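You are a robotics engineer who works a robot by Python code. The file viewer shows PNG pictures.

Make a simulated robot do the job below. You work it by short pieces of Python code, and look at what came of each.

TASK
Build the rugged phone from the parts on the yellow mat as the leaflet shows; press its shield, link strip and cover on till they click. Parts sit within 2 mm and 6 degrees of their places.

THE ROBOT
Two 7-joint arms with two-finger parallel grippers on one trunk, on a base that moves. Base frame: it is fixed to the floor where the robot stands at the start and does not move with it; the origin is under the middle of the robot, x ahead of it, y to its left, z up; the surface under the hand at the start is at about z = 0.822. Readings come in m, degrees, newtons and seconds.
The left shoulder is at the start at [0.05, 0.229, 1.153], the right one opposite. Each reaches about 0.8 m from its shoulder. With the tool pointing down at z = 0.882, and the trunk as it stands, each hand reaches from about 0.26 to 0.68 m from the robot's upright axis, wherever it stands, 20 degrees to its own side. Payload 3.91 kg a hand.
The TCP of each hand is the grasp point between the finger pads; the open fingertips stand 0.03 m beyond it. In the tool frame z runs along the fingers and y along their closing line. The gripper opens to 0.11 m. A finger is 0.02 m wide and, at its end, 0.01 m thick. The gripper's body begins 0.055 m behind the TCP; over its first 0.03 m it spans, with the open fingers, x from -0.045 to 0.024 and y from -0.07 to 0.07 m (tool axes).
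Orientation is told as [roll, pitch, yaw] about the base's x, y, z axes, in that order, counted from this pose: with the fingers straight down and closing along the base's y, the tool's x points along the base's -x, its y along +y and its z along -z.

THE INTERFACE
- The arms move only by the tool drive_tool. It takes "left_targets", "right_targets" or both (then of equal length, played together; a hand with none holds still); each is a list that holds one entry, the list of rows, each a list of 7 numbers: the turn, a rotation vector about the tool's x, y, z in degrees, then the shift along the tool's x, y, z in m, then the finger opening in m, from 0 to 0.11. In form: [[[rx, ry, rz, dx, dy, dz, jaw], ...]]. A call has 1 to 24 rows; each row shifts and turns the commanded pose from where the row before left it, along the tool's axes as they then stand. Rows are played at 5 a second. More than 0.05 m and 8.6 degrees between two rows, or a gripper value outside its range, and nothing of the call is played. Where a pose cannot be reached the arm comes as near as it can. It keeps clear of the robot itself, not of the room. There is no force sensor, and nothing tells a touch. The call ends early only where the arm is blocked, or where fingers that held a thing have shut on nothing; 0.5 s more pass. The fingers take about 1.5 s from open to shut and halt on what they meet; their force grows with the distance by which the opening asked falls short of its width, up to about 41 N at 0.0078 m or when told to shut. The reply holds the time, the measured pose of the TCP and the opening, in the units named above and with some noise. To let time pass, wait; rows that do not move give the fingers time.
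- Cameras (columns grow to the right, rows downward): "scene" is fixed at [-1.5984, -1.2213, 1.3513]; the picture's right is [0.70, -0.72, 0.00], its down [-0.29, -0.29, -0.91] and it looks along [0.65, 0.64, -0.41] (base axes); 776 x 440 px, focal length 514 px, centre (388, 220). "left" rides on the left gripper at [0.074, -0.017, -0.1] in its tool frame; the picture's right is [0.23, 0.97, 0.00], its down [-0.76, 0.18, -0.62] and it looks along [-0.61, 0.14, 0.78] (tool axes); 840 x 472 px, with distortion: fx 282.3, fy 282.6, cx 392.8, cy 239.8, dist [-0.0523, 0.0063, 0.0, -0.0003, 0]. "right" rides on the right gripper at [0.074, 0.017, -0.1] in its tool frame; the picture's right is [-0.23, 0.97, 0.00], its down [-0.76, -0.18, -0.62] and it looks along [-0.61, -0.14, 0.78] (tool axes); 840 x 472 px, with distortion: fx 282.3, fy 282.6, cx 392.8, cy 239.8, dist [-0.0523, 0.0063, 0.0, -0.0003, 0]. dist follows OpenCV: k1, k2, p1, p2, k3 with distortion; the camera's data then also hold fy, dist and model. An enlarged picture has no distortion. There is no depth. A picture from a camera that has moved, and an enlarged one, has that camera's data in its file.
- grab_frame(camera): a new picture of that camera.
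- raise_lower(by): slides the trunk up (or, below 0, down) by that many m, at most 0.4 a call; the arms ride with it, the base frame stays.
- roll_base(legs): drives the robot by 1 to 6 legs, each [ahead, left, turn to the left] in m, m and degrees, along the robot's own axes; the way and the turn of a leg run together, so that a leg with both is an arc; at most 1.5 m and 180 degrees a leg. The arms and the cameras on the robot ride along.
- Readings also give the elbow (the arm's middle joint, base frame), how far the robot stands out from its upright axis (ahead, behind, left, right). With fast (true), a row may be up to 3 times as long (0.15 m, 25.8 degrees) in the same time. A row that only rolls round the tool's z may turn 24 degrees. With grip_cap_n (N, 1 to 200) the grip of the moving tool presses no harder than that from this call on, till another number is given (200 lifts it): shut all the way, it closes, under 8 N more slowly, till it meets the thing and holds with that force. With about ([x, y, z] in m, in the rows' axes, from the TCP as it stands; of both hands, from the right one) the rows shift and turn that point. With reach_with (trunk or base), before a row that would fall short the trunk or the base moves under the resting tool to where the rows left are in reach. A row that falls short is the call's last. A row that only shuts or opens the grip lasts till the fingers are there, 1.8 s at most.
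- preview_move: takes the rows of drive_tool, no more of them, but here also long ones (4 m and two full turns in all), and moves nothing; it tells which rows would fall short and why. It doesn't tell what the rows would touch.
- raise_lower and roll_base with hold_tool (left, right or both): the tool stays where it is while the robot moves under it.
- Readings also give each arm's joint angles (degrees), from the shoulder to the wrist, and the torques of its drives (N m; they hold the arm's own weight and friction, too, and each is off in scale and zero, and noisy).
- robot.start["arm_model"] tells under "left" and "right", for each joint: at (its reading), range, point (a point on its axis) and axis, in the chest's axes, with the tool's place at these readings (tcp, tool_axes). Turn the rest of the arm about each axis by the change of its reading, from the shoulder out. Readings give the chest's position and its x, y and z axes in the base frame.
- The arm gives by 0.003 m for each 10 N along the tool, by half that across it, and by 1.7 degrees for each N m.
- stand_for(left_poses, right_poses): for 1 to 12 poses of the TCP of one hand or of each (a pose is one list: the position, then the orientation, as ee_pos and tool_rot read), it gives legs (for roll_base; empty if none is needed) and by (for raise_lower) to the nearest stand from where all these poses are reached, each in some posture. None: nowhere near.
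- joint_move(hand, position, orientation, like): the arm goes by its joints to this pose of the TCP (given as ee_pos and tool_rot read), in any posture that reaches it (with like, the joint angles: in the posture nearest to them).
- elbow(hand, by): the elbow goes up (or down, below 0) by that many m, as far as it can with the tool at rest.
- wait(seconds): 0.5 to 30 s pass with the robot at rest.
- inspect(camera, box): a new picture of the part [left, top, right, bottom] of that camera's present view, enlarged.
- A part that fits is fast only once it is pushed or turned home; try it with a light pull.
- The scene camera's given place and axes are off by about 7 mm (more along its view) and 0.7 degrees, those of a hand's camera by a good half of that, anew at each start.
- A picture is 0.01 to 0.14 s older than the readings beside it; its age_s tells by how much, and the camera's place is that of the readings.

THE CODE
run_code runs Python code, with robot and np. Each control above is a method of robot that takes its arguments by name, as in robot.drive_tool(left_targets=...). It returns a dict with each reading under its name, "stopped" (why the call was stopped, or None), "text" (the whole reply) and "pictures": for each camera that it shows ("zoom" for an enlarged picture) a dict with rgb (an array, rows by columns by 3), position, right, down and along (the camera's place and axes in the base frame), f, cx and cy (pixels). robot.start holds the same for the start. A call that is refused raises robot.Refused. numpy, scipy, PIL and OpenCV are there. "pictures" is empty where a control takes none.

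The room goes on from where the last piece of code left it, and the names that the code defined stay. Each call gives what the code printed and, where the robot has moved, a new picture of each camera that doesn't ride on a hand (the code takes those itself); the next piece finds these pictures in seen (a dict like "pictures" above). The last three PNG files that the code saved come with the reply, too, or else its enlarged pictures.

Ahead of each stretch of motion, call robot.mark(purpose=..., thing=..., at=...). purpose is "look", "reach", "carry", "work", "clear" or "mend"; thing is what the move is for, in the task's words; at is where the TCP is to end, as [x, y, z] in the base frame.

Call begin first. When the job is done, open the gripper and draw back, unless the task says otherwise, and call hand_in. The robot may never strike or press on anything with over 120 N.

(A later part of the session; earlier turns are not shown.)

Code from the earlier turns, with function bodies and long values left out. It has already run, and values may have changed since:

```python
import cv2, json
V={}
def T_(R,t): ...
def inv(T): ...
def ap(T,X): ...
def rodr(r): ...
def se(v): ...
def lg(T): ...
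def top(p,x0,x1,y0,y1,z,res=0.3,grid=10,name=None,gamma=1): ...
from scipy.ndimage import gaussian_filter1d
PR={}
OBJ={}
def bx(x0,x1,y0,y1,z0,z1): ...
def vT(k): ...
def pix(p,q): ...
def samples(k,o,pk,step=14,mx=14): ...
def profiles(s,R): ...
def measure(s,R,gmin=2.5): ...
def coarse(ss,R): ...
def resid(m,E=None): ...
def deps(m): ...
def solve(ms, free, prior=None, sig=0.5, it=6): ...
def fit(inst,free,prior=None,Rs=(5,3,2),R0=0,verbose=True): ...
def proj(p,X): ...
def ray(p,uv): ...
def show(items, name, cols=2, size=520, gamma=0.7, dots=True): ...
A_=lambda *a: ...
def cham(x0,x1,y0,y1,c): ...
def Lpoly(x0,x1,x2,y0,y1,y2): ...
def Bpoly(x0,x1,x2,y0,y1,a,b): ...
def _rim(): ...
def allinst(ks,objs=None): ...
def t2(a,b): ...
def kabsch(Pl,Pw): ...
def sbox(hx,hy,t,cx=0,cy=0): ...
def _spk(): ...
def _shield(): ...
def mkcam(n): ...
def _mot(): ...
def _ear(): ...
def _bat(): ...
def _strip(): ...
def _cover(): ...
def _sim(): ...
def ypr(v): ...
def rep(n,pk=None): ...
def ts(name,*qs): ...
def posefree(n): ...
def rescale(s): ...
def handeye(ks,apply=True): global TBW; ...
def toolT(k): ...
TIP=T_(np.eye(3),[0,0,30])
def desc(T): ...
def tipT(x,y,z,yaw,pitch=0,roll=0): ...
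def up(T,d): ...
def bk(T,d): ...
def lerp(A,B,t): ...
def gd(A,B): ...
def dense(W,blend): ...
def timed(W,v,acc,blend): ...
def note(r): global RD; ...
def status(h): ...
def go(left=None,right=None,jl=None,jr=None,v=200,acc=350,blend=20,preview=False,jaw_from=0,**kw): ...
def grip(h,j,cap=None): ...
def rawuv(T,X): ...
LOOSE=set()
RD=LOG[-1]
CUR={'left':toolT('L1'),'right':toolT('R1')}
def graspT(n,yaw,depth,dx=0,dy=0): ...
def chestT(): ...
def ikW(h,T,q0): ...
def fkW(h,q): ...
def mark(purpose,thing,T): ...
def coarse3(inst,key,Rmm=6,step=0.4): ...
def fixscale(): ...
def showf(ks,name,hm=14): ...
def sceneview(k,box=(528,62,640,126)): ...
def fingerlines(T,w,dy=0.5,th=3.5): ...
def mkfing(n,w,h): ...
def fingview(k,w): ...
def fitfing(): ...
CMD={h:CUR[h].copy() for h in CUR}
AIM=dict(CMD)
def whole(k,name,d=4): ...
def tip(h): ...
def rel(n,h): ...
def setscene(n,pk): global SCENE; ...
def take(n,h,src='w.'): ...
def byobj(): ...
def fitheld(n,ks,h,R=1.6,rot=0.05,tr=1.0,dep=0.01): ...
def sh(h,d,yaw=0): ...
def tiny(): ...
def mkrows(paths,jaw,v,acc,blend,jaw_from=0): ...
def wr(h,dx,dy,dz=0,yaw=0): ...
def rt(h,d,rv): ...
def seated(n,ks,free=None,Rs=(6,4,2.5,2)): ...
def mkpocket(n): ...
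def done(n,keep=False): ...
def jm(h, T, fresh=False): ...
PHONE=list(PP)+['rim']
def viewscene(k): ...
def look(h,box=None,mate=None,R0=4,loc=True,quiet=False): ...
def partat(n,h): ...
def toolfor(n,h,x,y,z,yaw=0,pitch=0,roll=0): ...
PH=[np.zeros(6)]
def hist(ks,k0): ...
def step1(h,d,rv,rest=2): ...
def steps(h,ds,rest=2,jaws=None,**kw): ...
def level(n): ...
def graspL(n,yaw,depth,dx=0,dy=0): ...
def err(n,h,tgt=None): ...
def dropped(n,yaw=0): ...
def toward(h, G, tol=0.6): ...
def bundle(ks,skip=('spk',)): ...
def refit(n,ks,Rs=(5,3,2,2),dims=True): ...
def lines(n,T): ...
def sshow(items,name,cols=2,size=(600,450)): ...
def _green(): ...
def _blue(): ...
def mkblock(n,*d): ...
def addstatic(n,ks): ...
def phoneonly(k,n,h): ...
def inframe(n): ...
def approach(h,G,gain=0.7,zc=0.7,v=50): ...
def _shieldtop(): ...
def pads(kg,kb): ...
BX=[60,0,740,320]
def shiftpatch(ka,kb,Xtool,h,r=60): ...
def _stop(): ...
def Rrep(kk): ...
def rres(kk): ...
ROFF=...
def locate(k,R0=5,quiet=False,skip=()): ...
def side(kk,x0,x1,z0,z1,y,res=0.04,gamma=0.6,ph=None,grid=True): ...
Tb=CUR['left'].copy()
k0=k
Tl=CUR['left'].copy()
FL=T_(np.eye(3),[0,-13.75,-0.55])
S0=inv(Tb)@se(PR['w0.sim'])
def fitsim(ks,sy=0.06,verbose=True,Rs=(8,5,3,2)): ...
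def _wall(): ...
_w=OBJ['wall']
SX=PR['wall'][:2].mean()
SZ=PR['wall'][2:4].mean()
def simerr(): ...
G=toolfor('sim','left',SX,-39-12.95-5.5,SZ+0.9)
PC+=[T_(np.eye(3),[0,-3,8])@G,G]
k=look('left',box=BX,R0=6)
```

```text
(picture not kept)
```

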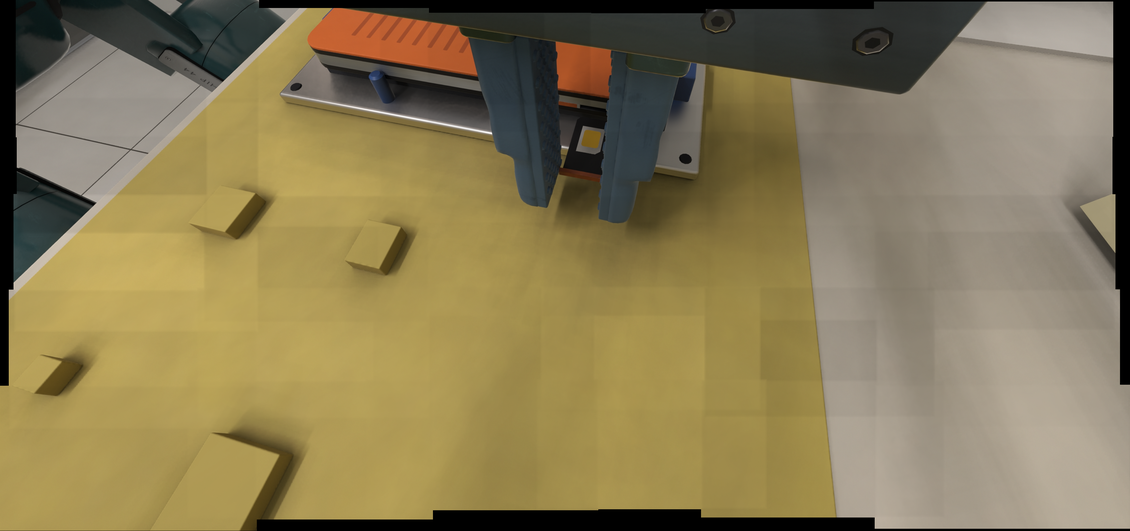

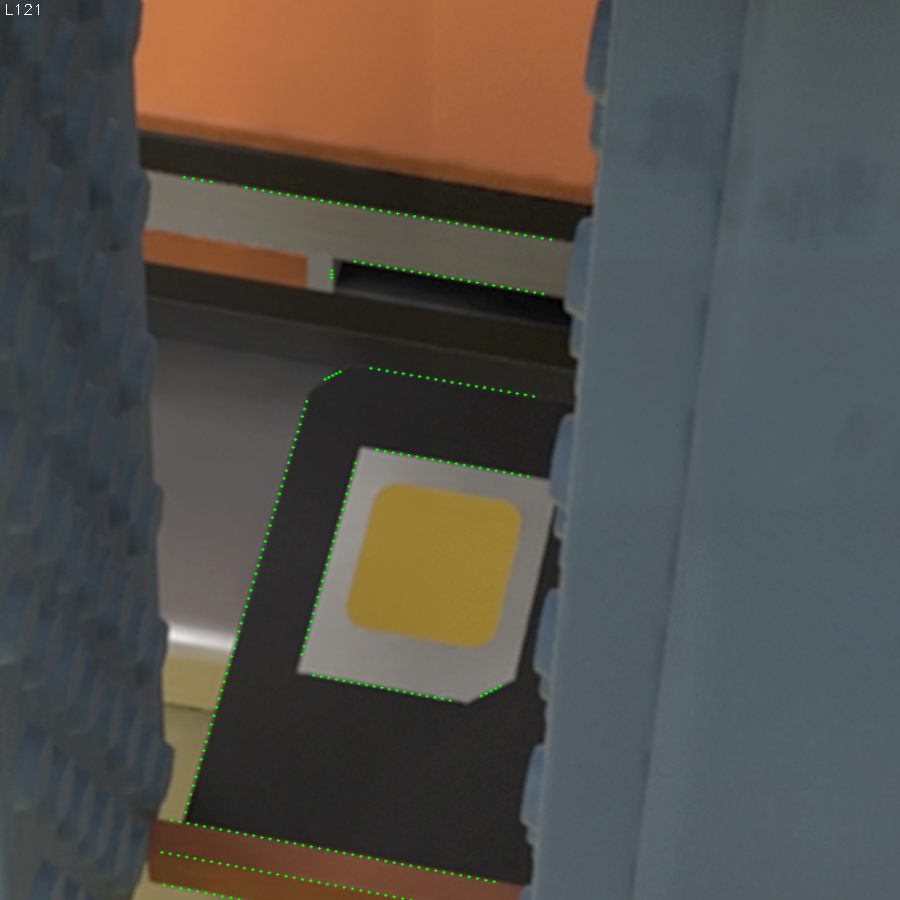

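```python
top(V['L119'],-125,110,105,245,-18,0.22,10,'a')
sceneview('Sc4'); Wt=CUR['left']@se(PR['@l.sim']); Lw=list(lines('wall',se(PH[0])))
sshow([('Sc4',A_(48,-46,-5),22),('Sc4',A_(48,-46,-5),22,list(lines('sim',Wt))+Lw)],'b',2,(700,500))
print({n:np.round(PR[n],2) for n in('bkA','bkB','bkC','bkD','bkE','mat','screw')})
```

```text
{'bkA': array([ -21.78,   -8.2 , -116.03,  -99.97,  -18.07]), 'bkB': array([ -86.01,  -70.02, -116.34,  -99.7 ,  -18.2 ]), 'bkC': array([ -96.27,  -87.75, -172.26, -163.7 ,  -18.21]), 'bkD': array([ -95.33,  -88.67, -219.34, -212.64,  -18.22]), 'bkE': array([ 37.06,  92.91, 108.99, 114.92, -18.34]), 'mat': array([-131.97,  139.95, -253.92,  253.93,  -25.5 ]), 'screw': array([ 91.3 ,  45.28, -19.04,   2.57])}
at 160 s; pictures: a.png, b.png
```

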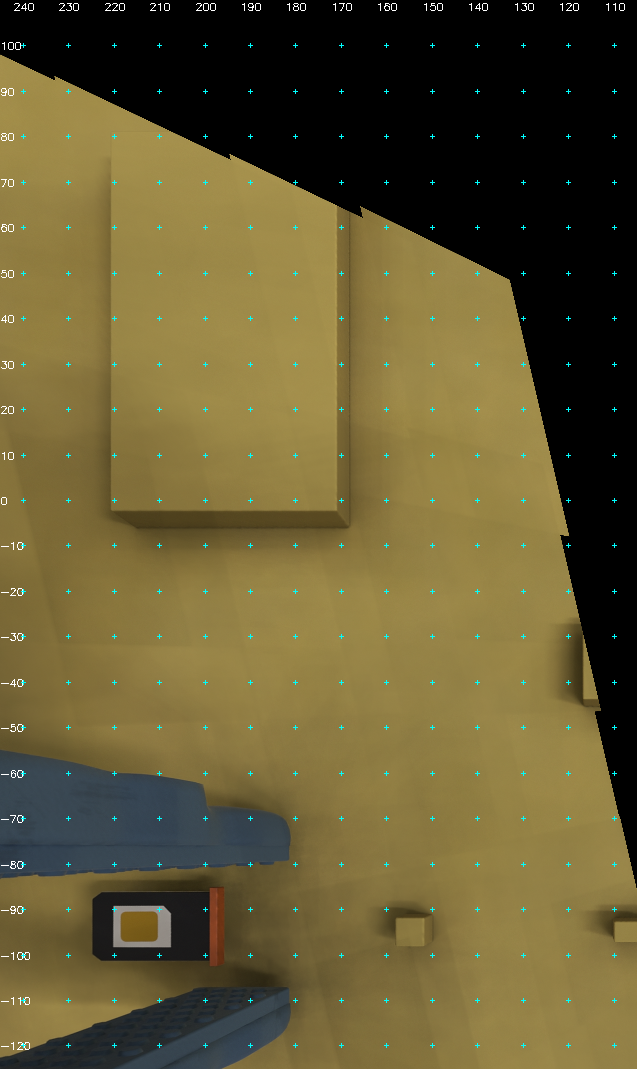

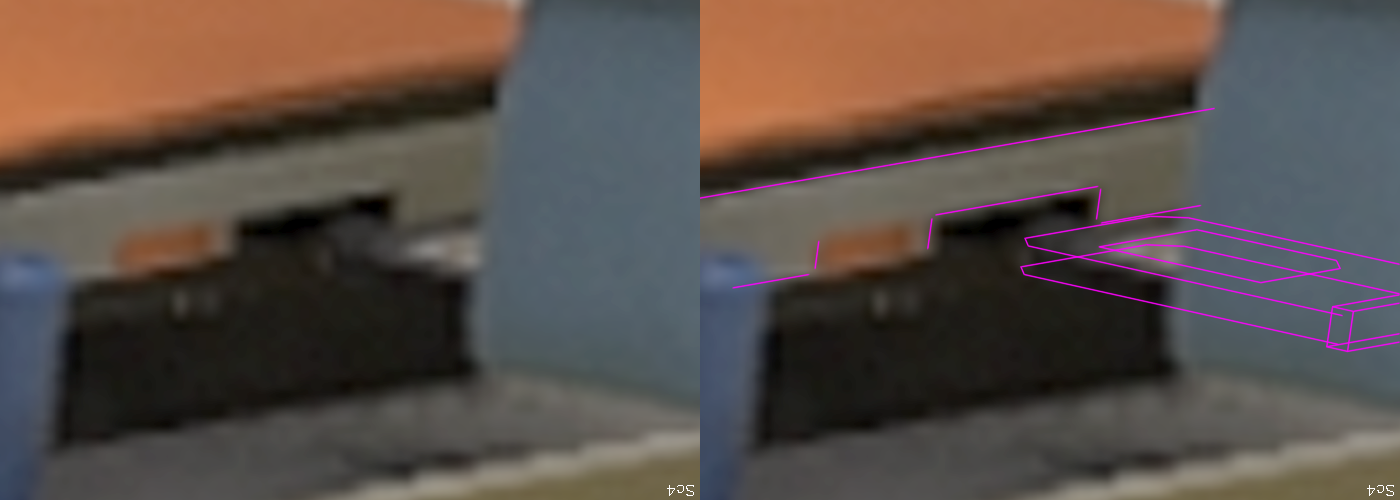

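```python
def vprof(kk,P0,P1,zs):
    p=V[kk]; t=np.linspace(0,1,30)[:,None]; P=P0+(P1-P0)*t; out=[]
    for z in zs:
        uv=proj(p,P+[0,0,z]).astype(np.float32); out.append(cv2.remap(p['rgb'].astype(np.float32),uv[None,:,0],uv[None,:,1],cv2.INTER_CUBIC).mean())
    return np.array(out)
def edgez(kk,P0,P1,sgn,R=1.3):
    zs=np.arange(-R,R+.001,0.05); g=gaussian_filter1d(vprof(kk,P0,P1,zs),3,order=1)*sgn; w=np.clip(g-0.5*g.max(),0,None); return round(float((w*zs).sum()/w.sum()),2),round(float(g.max()*20))
def sidecheck(kk):
    Ph=se(PH[0]); Wt=CUR['left']@se(PR['@l.sim']); f=lambda *a:ap(Ph,list(a)); g=lambda *a:ap(Wt,list(a))
    print('band top',edgez(kk,f(28,-39,0),f(64,-39,0),-1),'band bottom',edgez(kk,f(28,-39,-6.13),f(33,-39,-6.13),1),edgez(kk,f(-10,-39,-6.13),f(14,-39,-6.13),1),'top there',edgez(kk,f(-10,-39,0),f(14,-39,0),-1),'slot top',edgez(kk,f(47,-39,-3.73),f(58,-39,-3.73),1))
    print('card near',edgez(kk,g(-4.5,6.5,.1),g(-4.5,3.5,.1),1,1.0),'card front',edgez(kk,g(-3,8.29,.1),g(1,8.29,.1),-1,1.0),'tray near top',edgez(kk,g(-7.45,10,0),g(-7.45,2,0),1,1.0))
sidecheck('Sc4')
# hand camera without the tilt prior
P_=PR['v.L121'].copy(); inst=[i for i in allinst(['L121']) if i[1]!='sim']
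for skip in((),('mat',),('mat','bkC','bkB')):
    PR['v.L121']=P_.copy(); o=fit([i for i in inst if i[1] not in skip],{'v.L121':None},Rs=(4,2.5,2),verbose=False); CUR['left']=toolT('L121'); print(skip,o,desc(CUR['left']),np.round(rres('L121'),2)); simerr()
for kk in('L117','L118','L119','L120'): print(kk,np.round(rres(kk),2))
print(ROFF)
```

```text
band top (0.02, 55) band bottom (-0.07, 40) (-0.14, 72) top there (0.06, 57) slot top (-0.16, 62)
card near (-0.34, 65) card front (0.14, 55) tray near top (0.15, 32)
() n 298/319 med 0.32 in1 0.78 tip [ 53.38 -76.43  -7.  ] ypr [90.02  1.03  0.13] [-0.22 -0.1  -0.03]
nose dx 0.33 in -5.42 dz -0.43 | root dx 0.47 in -31.32 dz -0.44 | ypr [0.3  0.08 0.01]
('mat',) n 265/286 med 0.33 in1 0.76 tip [ 53.39 -76.43  -7.  ] ypr [90.02  1.03  0.14] [-0.22 -0.09 -0.03]
nose dx 0.34 in -5.42 dz -0.43 | root dx 0.47 in -31.32 dz -0.44 | ypr [0.3  0.08 0.01]
('mat', 'bkC', 'bkB') n 132/133 med 0.35 in1 0.83 tip [ 53.38 -76.42  -7.  ] ypr [90.01  1.05  0.14] [-0.24 -0.09 -0.04]
nose dx 0.33 in -5.42 dz -0.44 | root dx 0.47 in -31.32 dz -0.44 | ypr [ 0.3   0.08 -0.01]
L117 [-0.04  0.03  0.1 ]
L118 [-0.04  0.05  0.08]
L119 [-0.04  0.04  0.08]
L120 [-0.04  0.05  0.08]
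{'left': array([-0.0353,  0.0519,  0.0816]), 'right': array([-0.0497, -0.0082, -0.0166])}
at 160 s; pictures: none, as the robot has not moved
```

```python
ROFF['left']=A_(-0.15,-0.05,0)
def locate(k,R0=5,quiet=False,skip=()):
    h=V[k]['cam']; inst=[i for i in allinst([k]) if (i[2] is None or i[2][0]!='@') and i[1] not in skip and i[1] not in LOOSE]
    if R0:
        T=vT(k); T[:3,:3]=rodr(ROFF[h])@Rrep(k); PR['v.'+k]=lg(T); coarse3(inst,'v.'+k,min(R0,6),0.4)
    pks={i[2] for i in inst if i[1] in PHONE and i[2]}; free={'v.'+k:None}; pk=pks.pop() if pks else None
    if pk: free[pk]=[2,3,4]; p0=PR[pk].copy()
    pri=lambda:np.r_[(rres(k)-ROFF[h])/0.2,(PR[pk]-p0)/0.1 if pk else []]
    out=fit(inst,free,pri,Rs=(7,4,2.5,2),verbose=False); CUR[h]=toolT(k)
    if pk: PH[0]=PR[pk].copy()
    print(k,out,desc(CUR[h]),'| vs aim',np.round((CUR[h]@TIP-AIM[h]@TIP)[:3,3],2),np.round(lg(CUR[h]@inv(AIM[h]))[:3],2),'| vs cmd',np.round((CUR[h]@TIP-CMD[h]@TIP)[:3,3],2),'| frame yaw,x,y',np.round(PH[0][2:5],2))
print(desc(rt('left',[-0.3,3.0,0],[0.7,0,0])))
step1('left',[-0.3,3.0,0],[0.7,0,0])
k0=k; k=look('left',box=BX); fitsim([k]); simerr(); hist([k],k0)
```

```text
tip [ 53.08 -73.06  -7.  ] ypr [90.01  0.35  0.14]
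left read tip [ 52.41 -73.97  -6.03] ypr [89.89  0.2  -0.2 ] w 16.8 q [ 83  -3 -98  64 -93  80 -22] t 161.2
L122 n 295/316 med 0.32 in1 0.79 tip [ 52.96 -73.59  -7.04] ypr [89.98  0.35 -0.22] | vs aim [-0.12 -0.53 -0.04] [-0.   -0.36 -0.03] | vs cmd [ 1.27 -0.34 -0.71] | frame yaw,x,y [ 0.06  0.29 -0.18]
held n 71/74 med 0.16 in1 0.94 change at flange [ 1.11 -0.    0.34  0.18  0.07  0.04]
nose dx -0.13 in -2.60 dz -0.09 | root dx -0.03 in -28.50 dz -0.41 | ypr [ 0.22 -0.28  0.7 ]
L122 uwz act [ 1.8   1.8  -0.04] [ 0.05 -0.78 -0.03] cmd [2.42 1.8  0.  ] [ 0.36 -0.6   0.  ] [15.09, 0.0, 5.42, 1.37, -0.19, -0.13, 0.01]
at 161 s; pictures: scene, z.png
```

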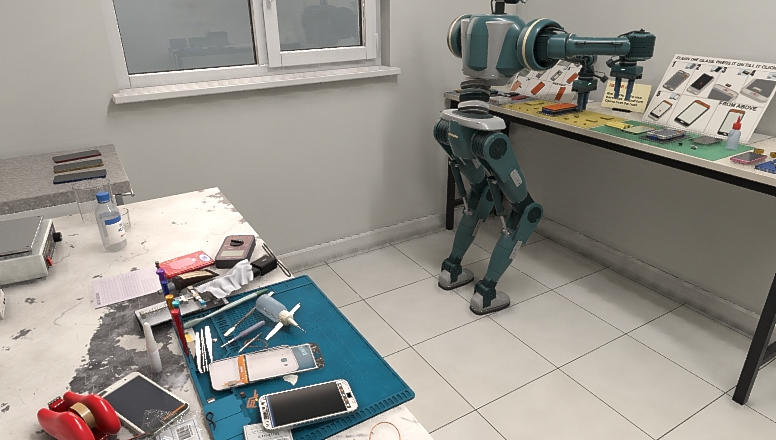

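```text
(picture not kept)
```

```python
tq0=np.array(RD['left_joint torques'])
steps('left',[[0,2.0,0],[0,2.2,0],[0,2.2,0]])
k0=k; k=look('left',box=BX,R0=5); fitsim([k],sy=0.15,Rs=(14,8,5,3,2)); simerr(); hist([k],k0)
show([(k,A_(52.5,-45,-5),18)],'b',1,800,dots=False)
```

```text
left read tip [ 53.52 -67.69  -5.43] ypr [89.99  0.4  -0.1 ] w 16.8 q [ 83  -2 -98  65 -93  80 -22] t 162.3
L123 n 296/309 med 0.32 in1 0.83 tip [ 53.38 -66.92  -6.97] ypr [90.02  0.38 -0.24] | vs aim [0.42 0.27 0.07] [-0.03 -0.02  0.04] | vs cmd [ 1.66 -0.07 -0.65] | frame yaw,x,y [ 0.08  0.31 -0.16]
held n 66/66 med 0.14 in1 0.95 change at flange [ 1.08 -0.    0.31  0.18  0.07  0.05]
nose dx 0.26 in 4.04 dz -0.04 | root dx 0.36 in -21.86 dz -0.33 | ypr [ 0.2  -0.3   0.64]
L123 uwz act [5.93 3.12 0.07] [-0.04  0.02  0.04] cmd [5.49 3.29 0.01] [ 0. -0. -0.] [14.83, -0.97, 5.52, 0.95, -0.12, -0.03, -0.05]
at 162 s; pictures: scene, z.png, b.png
```

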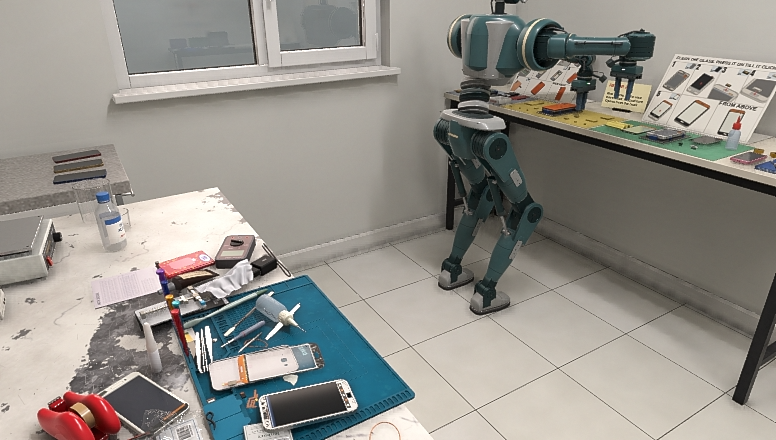

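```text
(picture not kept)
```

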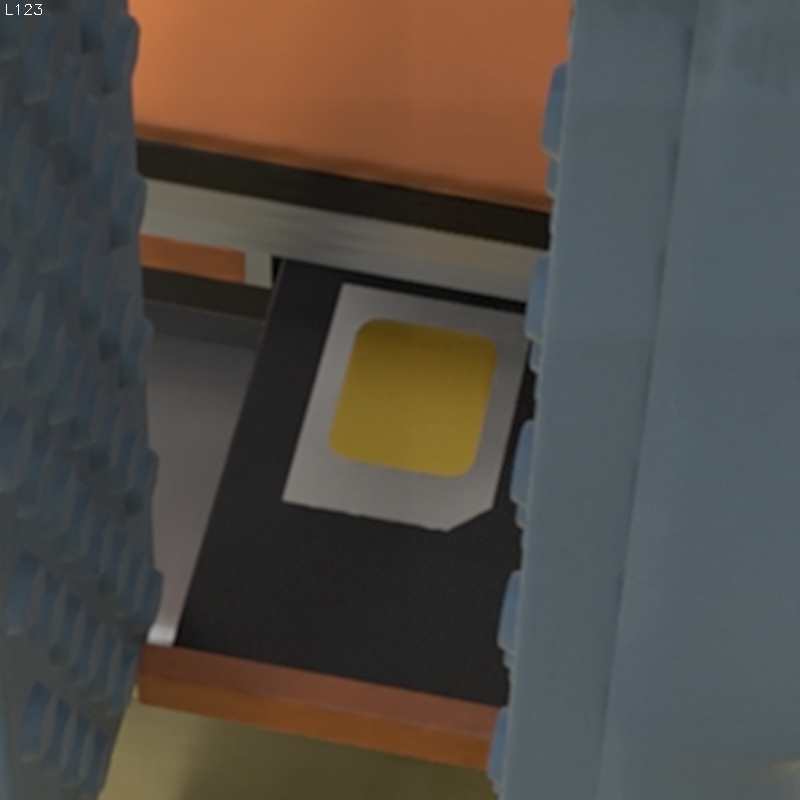

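```python
steps('left',[[-0.25,2.6,0],[0,3.5,0],[0,3.6,0],[0,3.5,0],[0,2.4,0]])
k0=k; k=look('left',box=BX,R0=6); fitsim([k],sy=0.15,Rs=(8,5,3,2)); simerr(); hist([k],k0)
show([(k,A_(52.5,-45,-5),18)],'b',1,800,dots=False)
```

```text
left read tip [ 51.9  -52.42  -6.23] ypr [89.99  0.4  -0.1 ] w 16.8 q [ 84   1 -98  69 -93  79 -21] t 163.8
L124 n 269/277 med 0.36 in1 0.82 tip [ 52.02 -51.94  -7.  ] ypr [89.97  0.54 -0.3 ] | vs aim [-1.11 -0.62 -0.04] [-0.16 -0.06 -0.04] | vs cmd [ 0.47 -0.69 -0.71] | frame yaw,x,y [ 0.02  0.15 -0.02]
held n 39/39 med 0.06 in1 0.87 change at flange [-0.64 -0.    0.24  0.18  0.04  0.03]
nose dx -0.84 in 18.90 dz -0.99 | root dx -0.77 in -7.00 dz -0.44 | ypr [ 0.15 -0.36 -1.23]
L124 uwz act [12.16  8.99 -0.04] [-0.13  0.11 -0.04] cmd [13.26  8.23  0.03] [ 0.  0. -0.] [14.59, -0.81, 5.62, 1.05, -0.01, 0.06, -0.04]
at 164 s; pictures: scene, z.png, b.png
```

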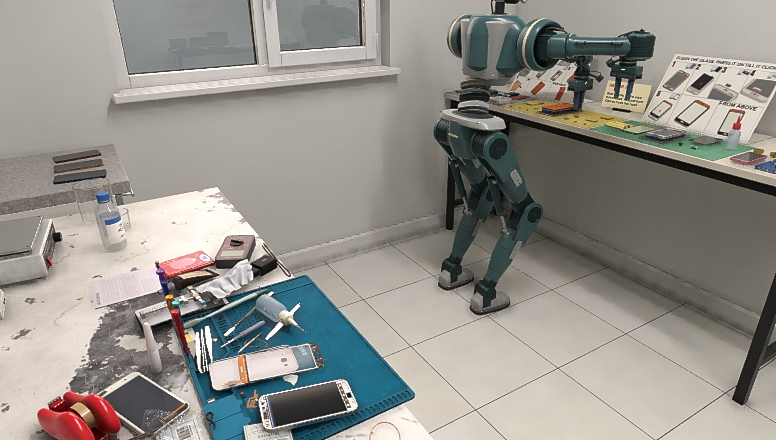

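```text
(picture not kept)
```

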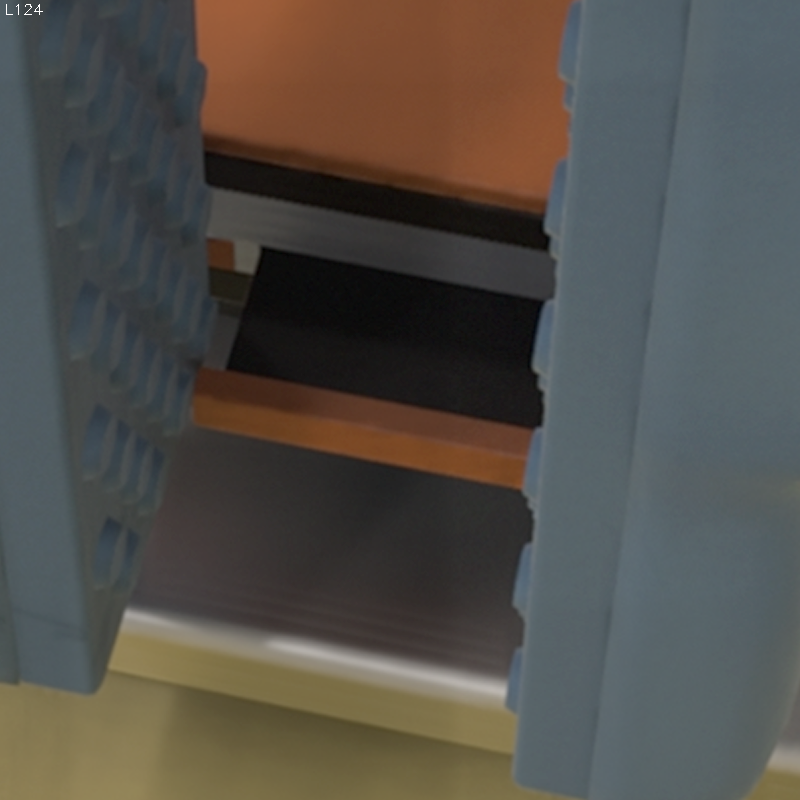

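```python
PR['p.sim']=lg(se(PH[0])@T_(np.eye(3),[SX-0.3,-39-12.95+18.9,-4.33])); setscene('sim','p.sim')
Tp=tipT(SX+PH[0][3],-60.5,-7.6,90,-3,0); Th=tipT(SX+PH[0][3],-50.3,-7.6,90,-3,0)
print(desc(Tp),np.round(ap(Tp,[[-10,0,30],[-10,0,19]]),2))
mark('work','SIM tray',Th)
grip('left',22)
go(left=Tp,v=50,acc=200)
k0=k; k=look('left',box=BX,R0=6); seated('sim',[k],free=[3,4],Rs=(8,5,3,2)); inframe('sim')
show([(k,A_(52.5,-45,-5),18)],'b',1,800)
```

```text
tip [ 52.67 -60.5   -7.6 ] ypr [90. -3.  0.] [[ 52.67 -50.51  -7.08]
 [ 52.67 -51.09   3.91]]
left read tip [ 51.95 -52.37  -6.23] ypr [89.89  0.3  -0.2 ] w 21.4 q [ 84   1 -98  69 -93  79 -21] t 164.9
left read tip [ 52.92 -60.28  -7.39] ypr [89.89 -3.1   0.3 ] w 21.4 q [ 84  -4 -99  63 -92  82 -22] t 166.2
L125 n 259/278 med 0.38 in1 0.76 tip [ 53.28 -59.72  -7.74] ypr [89.93 -2.9   0.24] | vs aim [ 0.61  0.78 -0.14] [-0.1   0.24 -0.06] | vs cmd [ 1.11  0.08 -0.81] | frame yaw,x,y [0.01 0.05 0.01]
fit n 51/53 med 0.34 in1 0.92
sim pos [ 52.03 -32.91  -4.33] ypr [0.02 0.   0.  ] dim [ 7.42 12.95  1.6   1.8   8.47  1.59  0.68  1.82 -4.5   4.53 -4.21  8.29  0.14]
sim in frame [ 51.97 -32.93  -4.33] [0. 0. 0.]
at 166 s; pictures: scene, z.png, b.png
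```

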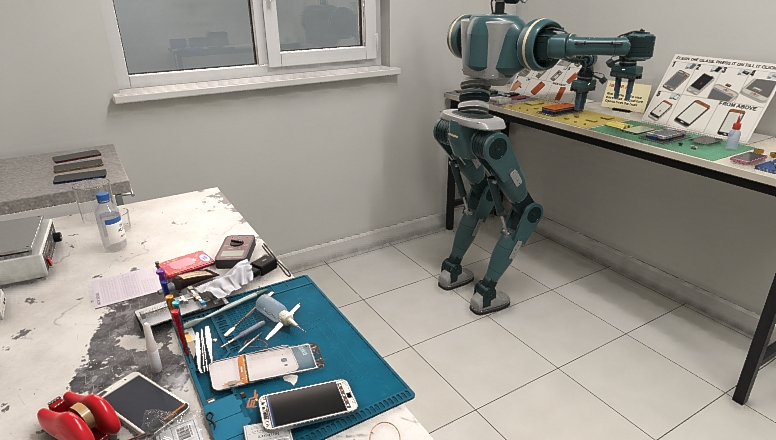

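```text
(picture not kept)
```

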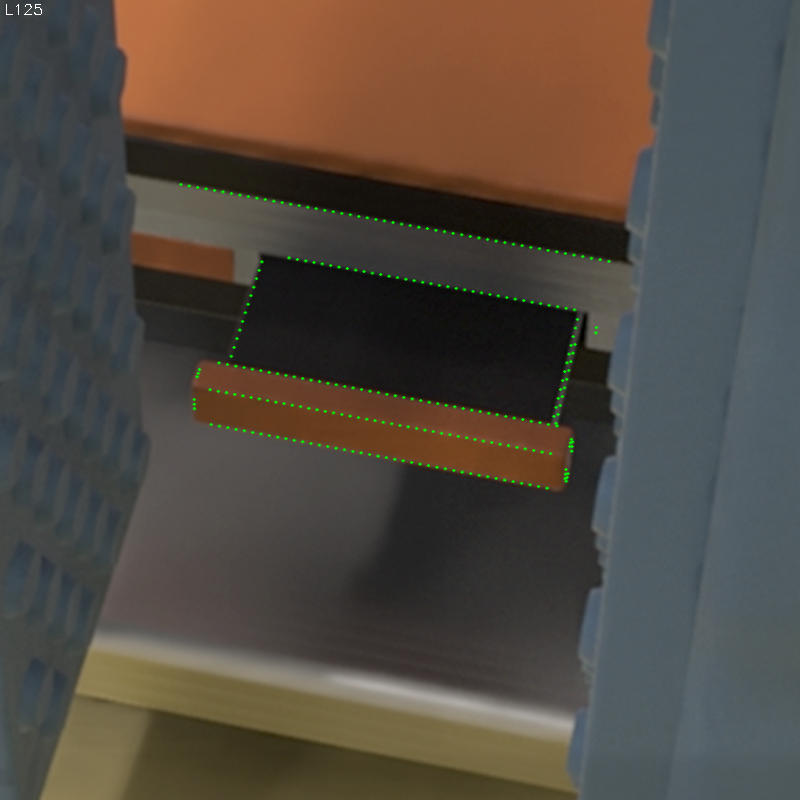

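```python
PH[0][3]=-0.28
tq0=np.array(RD['left_joint torques'])
steps('left',[[0,0,0],[-0.9,2.2,0],[0,2.8,0],[0,2.8,0],[0,2.5,0],[0,2.0,0]],jaws=[9.5]*6)
CUR['left']=sh('left',[0,-2.5,0]); PR['p.sim'][4]=-26.0
k0=k; k=look('left',box=BX,R0=6); hist([k],k0); print(np.array(RD['left_joint torques'])-tq0)
show([(k,A_(50,-41,-5),14)],'b',1,800,dots=False); show([(k,A_(50,-41,-5),14,list(lines('sim',se(PR['p.sim']))))],'a',1,800)
```

```text
left read tip [ 53.52 -50.57  -6.58] ypr [89.79 -3.3  -0.  ] w 9.4 q [  84   -2 -100   66  -93   82  -22] t 168.6
L126 n 277/279 med 0.37 in1 0.82 tip [ 52.37 -49.92  -7.79] ypr [89.85 -3.28 -0.01] | vs aim [-0.01 -2.5  -0.05] [ 0.38 -0.26 -0.09] | vs cmd [ 1.06 -2.42 -0.94] | frame yaw,x,y [0.42 0.01 0.07]
L126 uwz act [ 7.67  5.87 -0.06] [-0.02 -0.46 -0.09] cmd [10.08  7.11  0.08] [-0.  0.  0.] [14.65, 0.9, 4.88, 0.46, -0.36, 0.53, -0.05]
[-0.27  1.04 -0.54 -0.87 -0.21  0.61 -0.04]
at 169 s; pictures: scene, z.png, b.png, a.png
```

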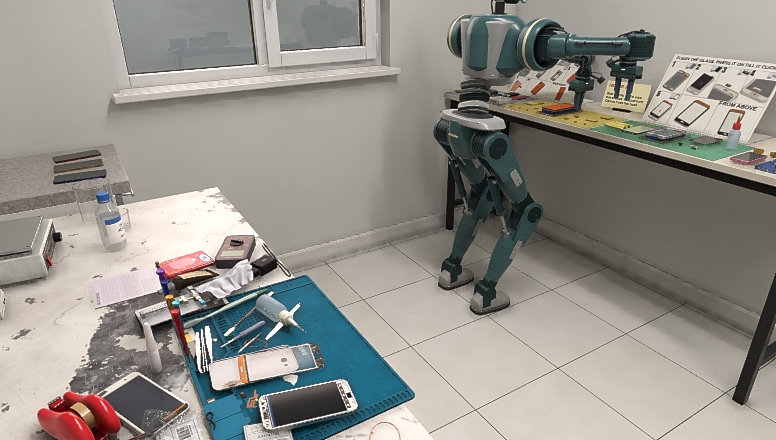

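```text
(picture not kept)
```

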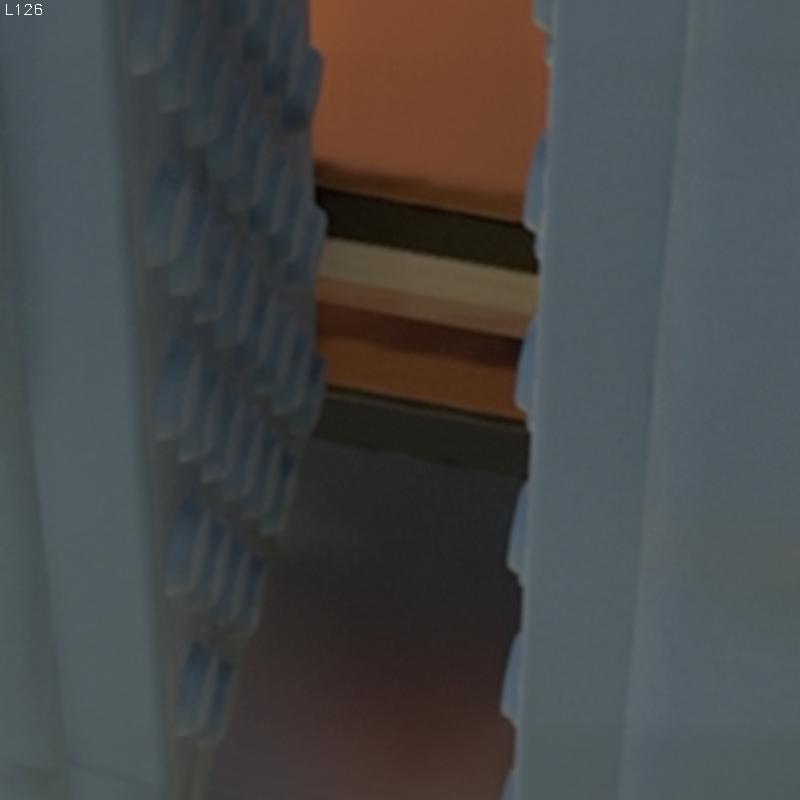

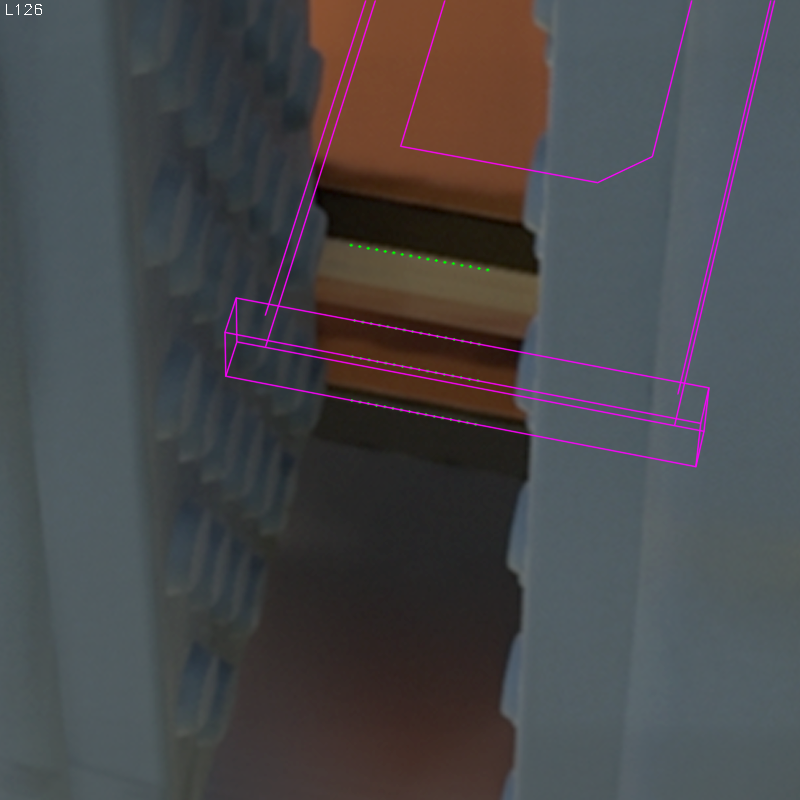

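```python
CUR['left']=sh('left',[0,2.5,0])
PF=[sh('left',[0,-22,3]),tipT(25,-72,120,90)]
go(left=PF,jl=80,preview=True,blend=10)
mark('clear','SIM tray',PF[-1])
go(left=PF,jl=80,jaw_from=2,blend=10)
k=look('left',box=[60,0,740,340],R0=6); byobj()
PR['p.sim']=lg(se(PH[0])@T_(np.eye(3),[SX-0.4,-26.05,-4.33])); seated('sim',[k],free=[3,4],Rs=(6,4,2.5,2)); inframe('sim')
whole(k,'a',3); show([(k,A_(50,-30,-3),45)],'b',1,(1100,800),dots=False)
sceneview('Sc5'); sshow([('Sc3',A_(0,-30,0),95),('Sc5',A_(0,-30,0),95)],'c',1,(1200,450))
```

```text
9 rows: every row is in reach
left read tip [ 24.99 -71.36 121.57] ypr [89.69  0.    0.5 ] w 80.6 q [ 95   0 -90  74 -85  91 -16] t 170.7
L127 n 333/351 med 0.18 in1 0.98 tip [ 25.72 -71.78 120.95] ypr [89.85  0.05  0.36] | vs aim [0.72 0.22 0.95] [-0.05  0.36 -0.15] | vs cmd [ 1.46  0.23 -0.07] | frame yaw,x,y [0.48 0.01 0.14]
{'screw': (29, 0.27), 'mat': (46, 0.24), 'bkA': (45, 0.23), 'bkB': (49, 0.09), 'bkC': (29, 0.13), 'bkE': (34, 0.17), 'wall': (101, 0.14)}
fit n 19/19 med 0.56 in1 0.63
sim pos [ 53.04 -25.4   -4.33] ypr [0.48 0.   0.  ] dim [ 7.42 12.95  1.6   1.8   8.47  1.59  0.68  1.82 -4.5   4.53 -4.21  8.29  0.14]
sim in frame [ 52.82 -25.99  -4.33] [0. 0. 0.]
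at 171 s; pictures: scene, a.png, b.png, c.png
```

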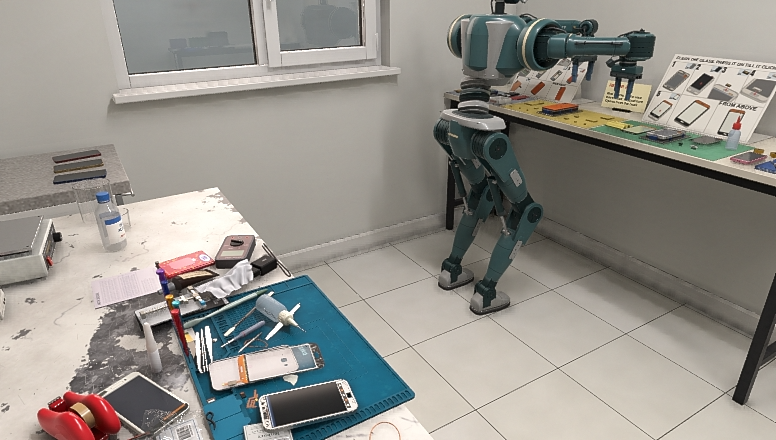

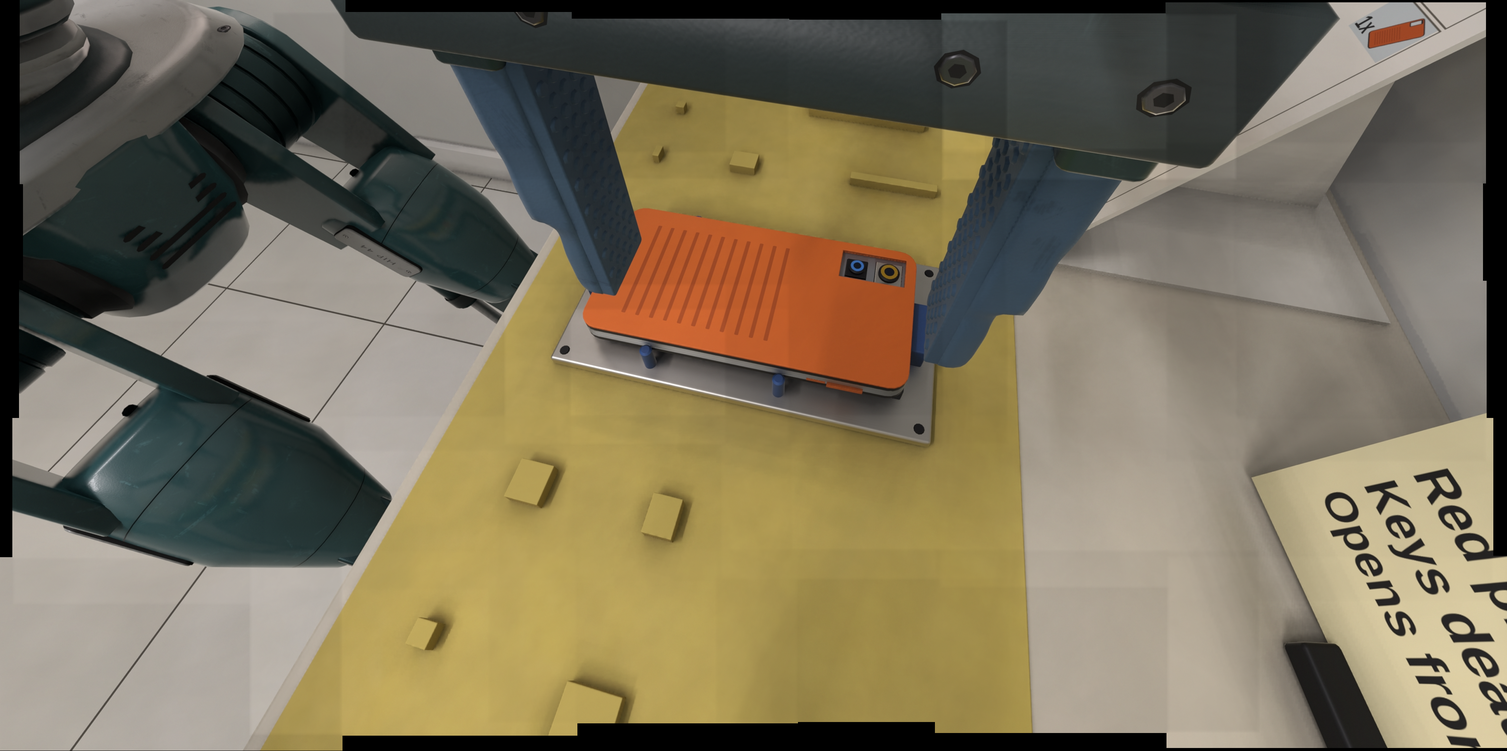

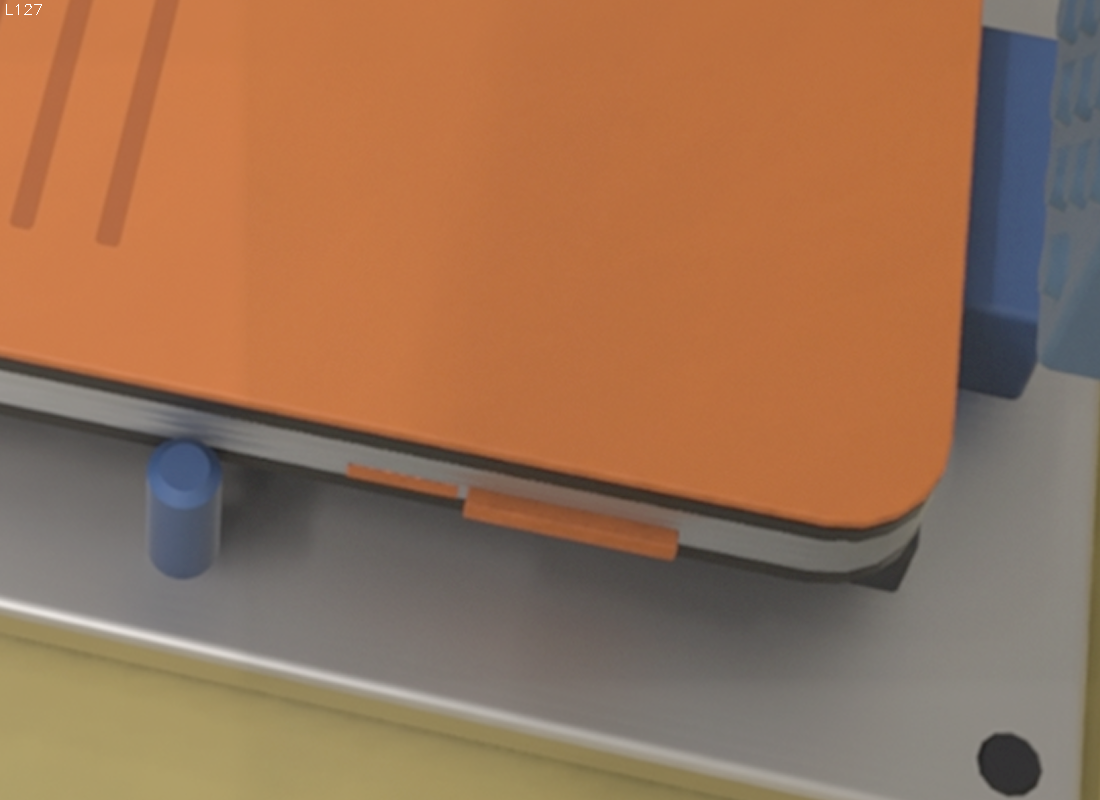

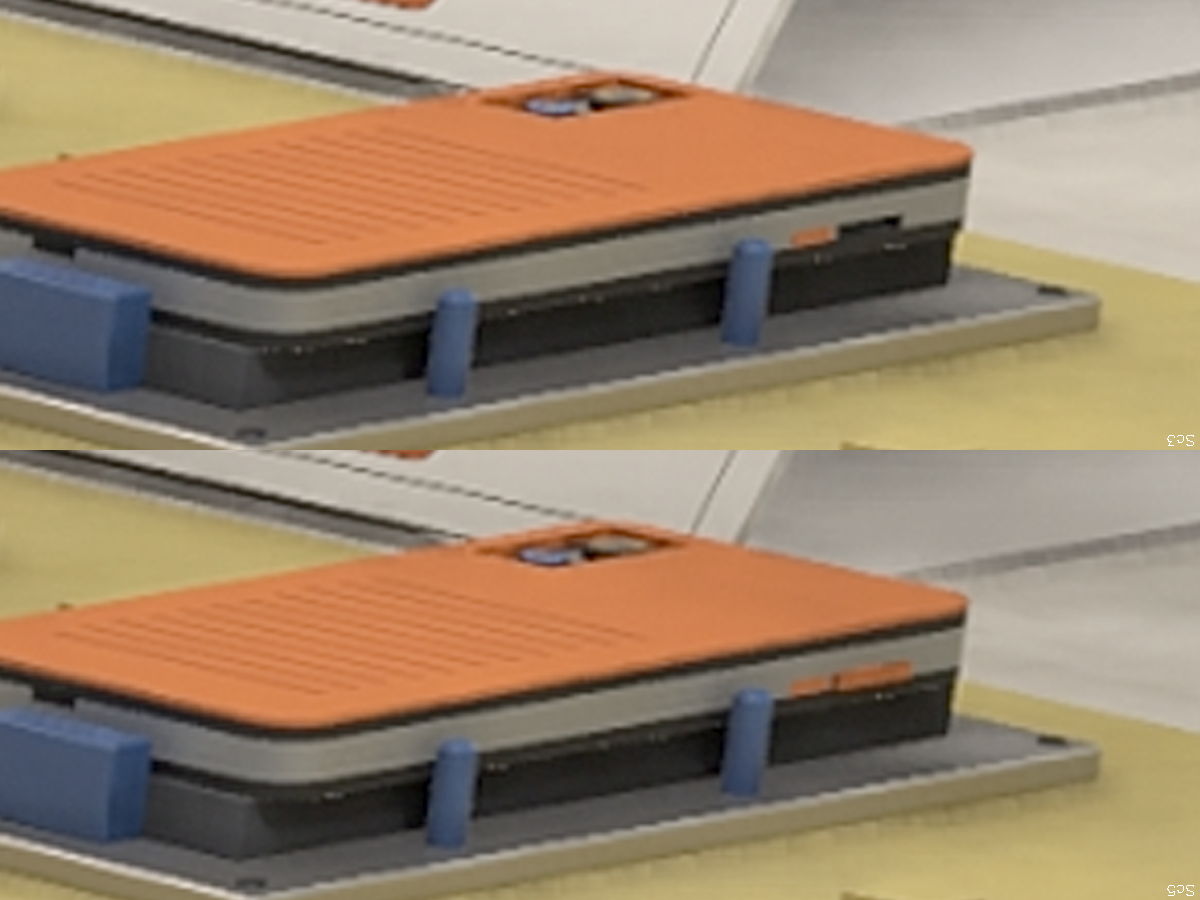

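Request:
hand_in()

```text
Handed in.
```

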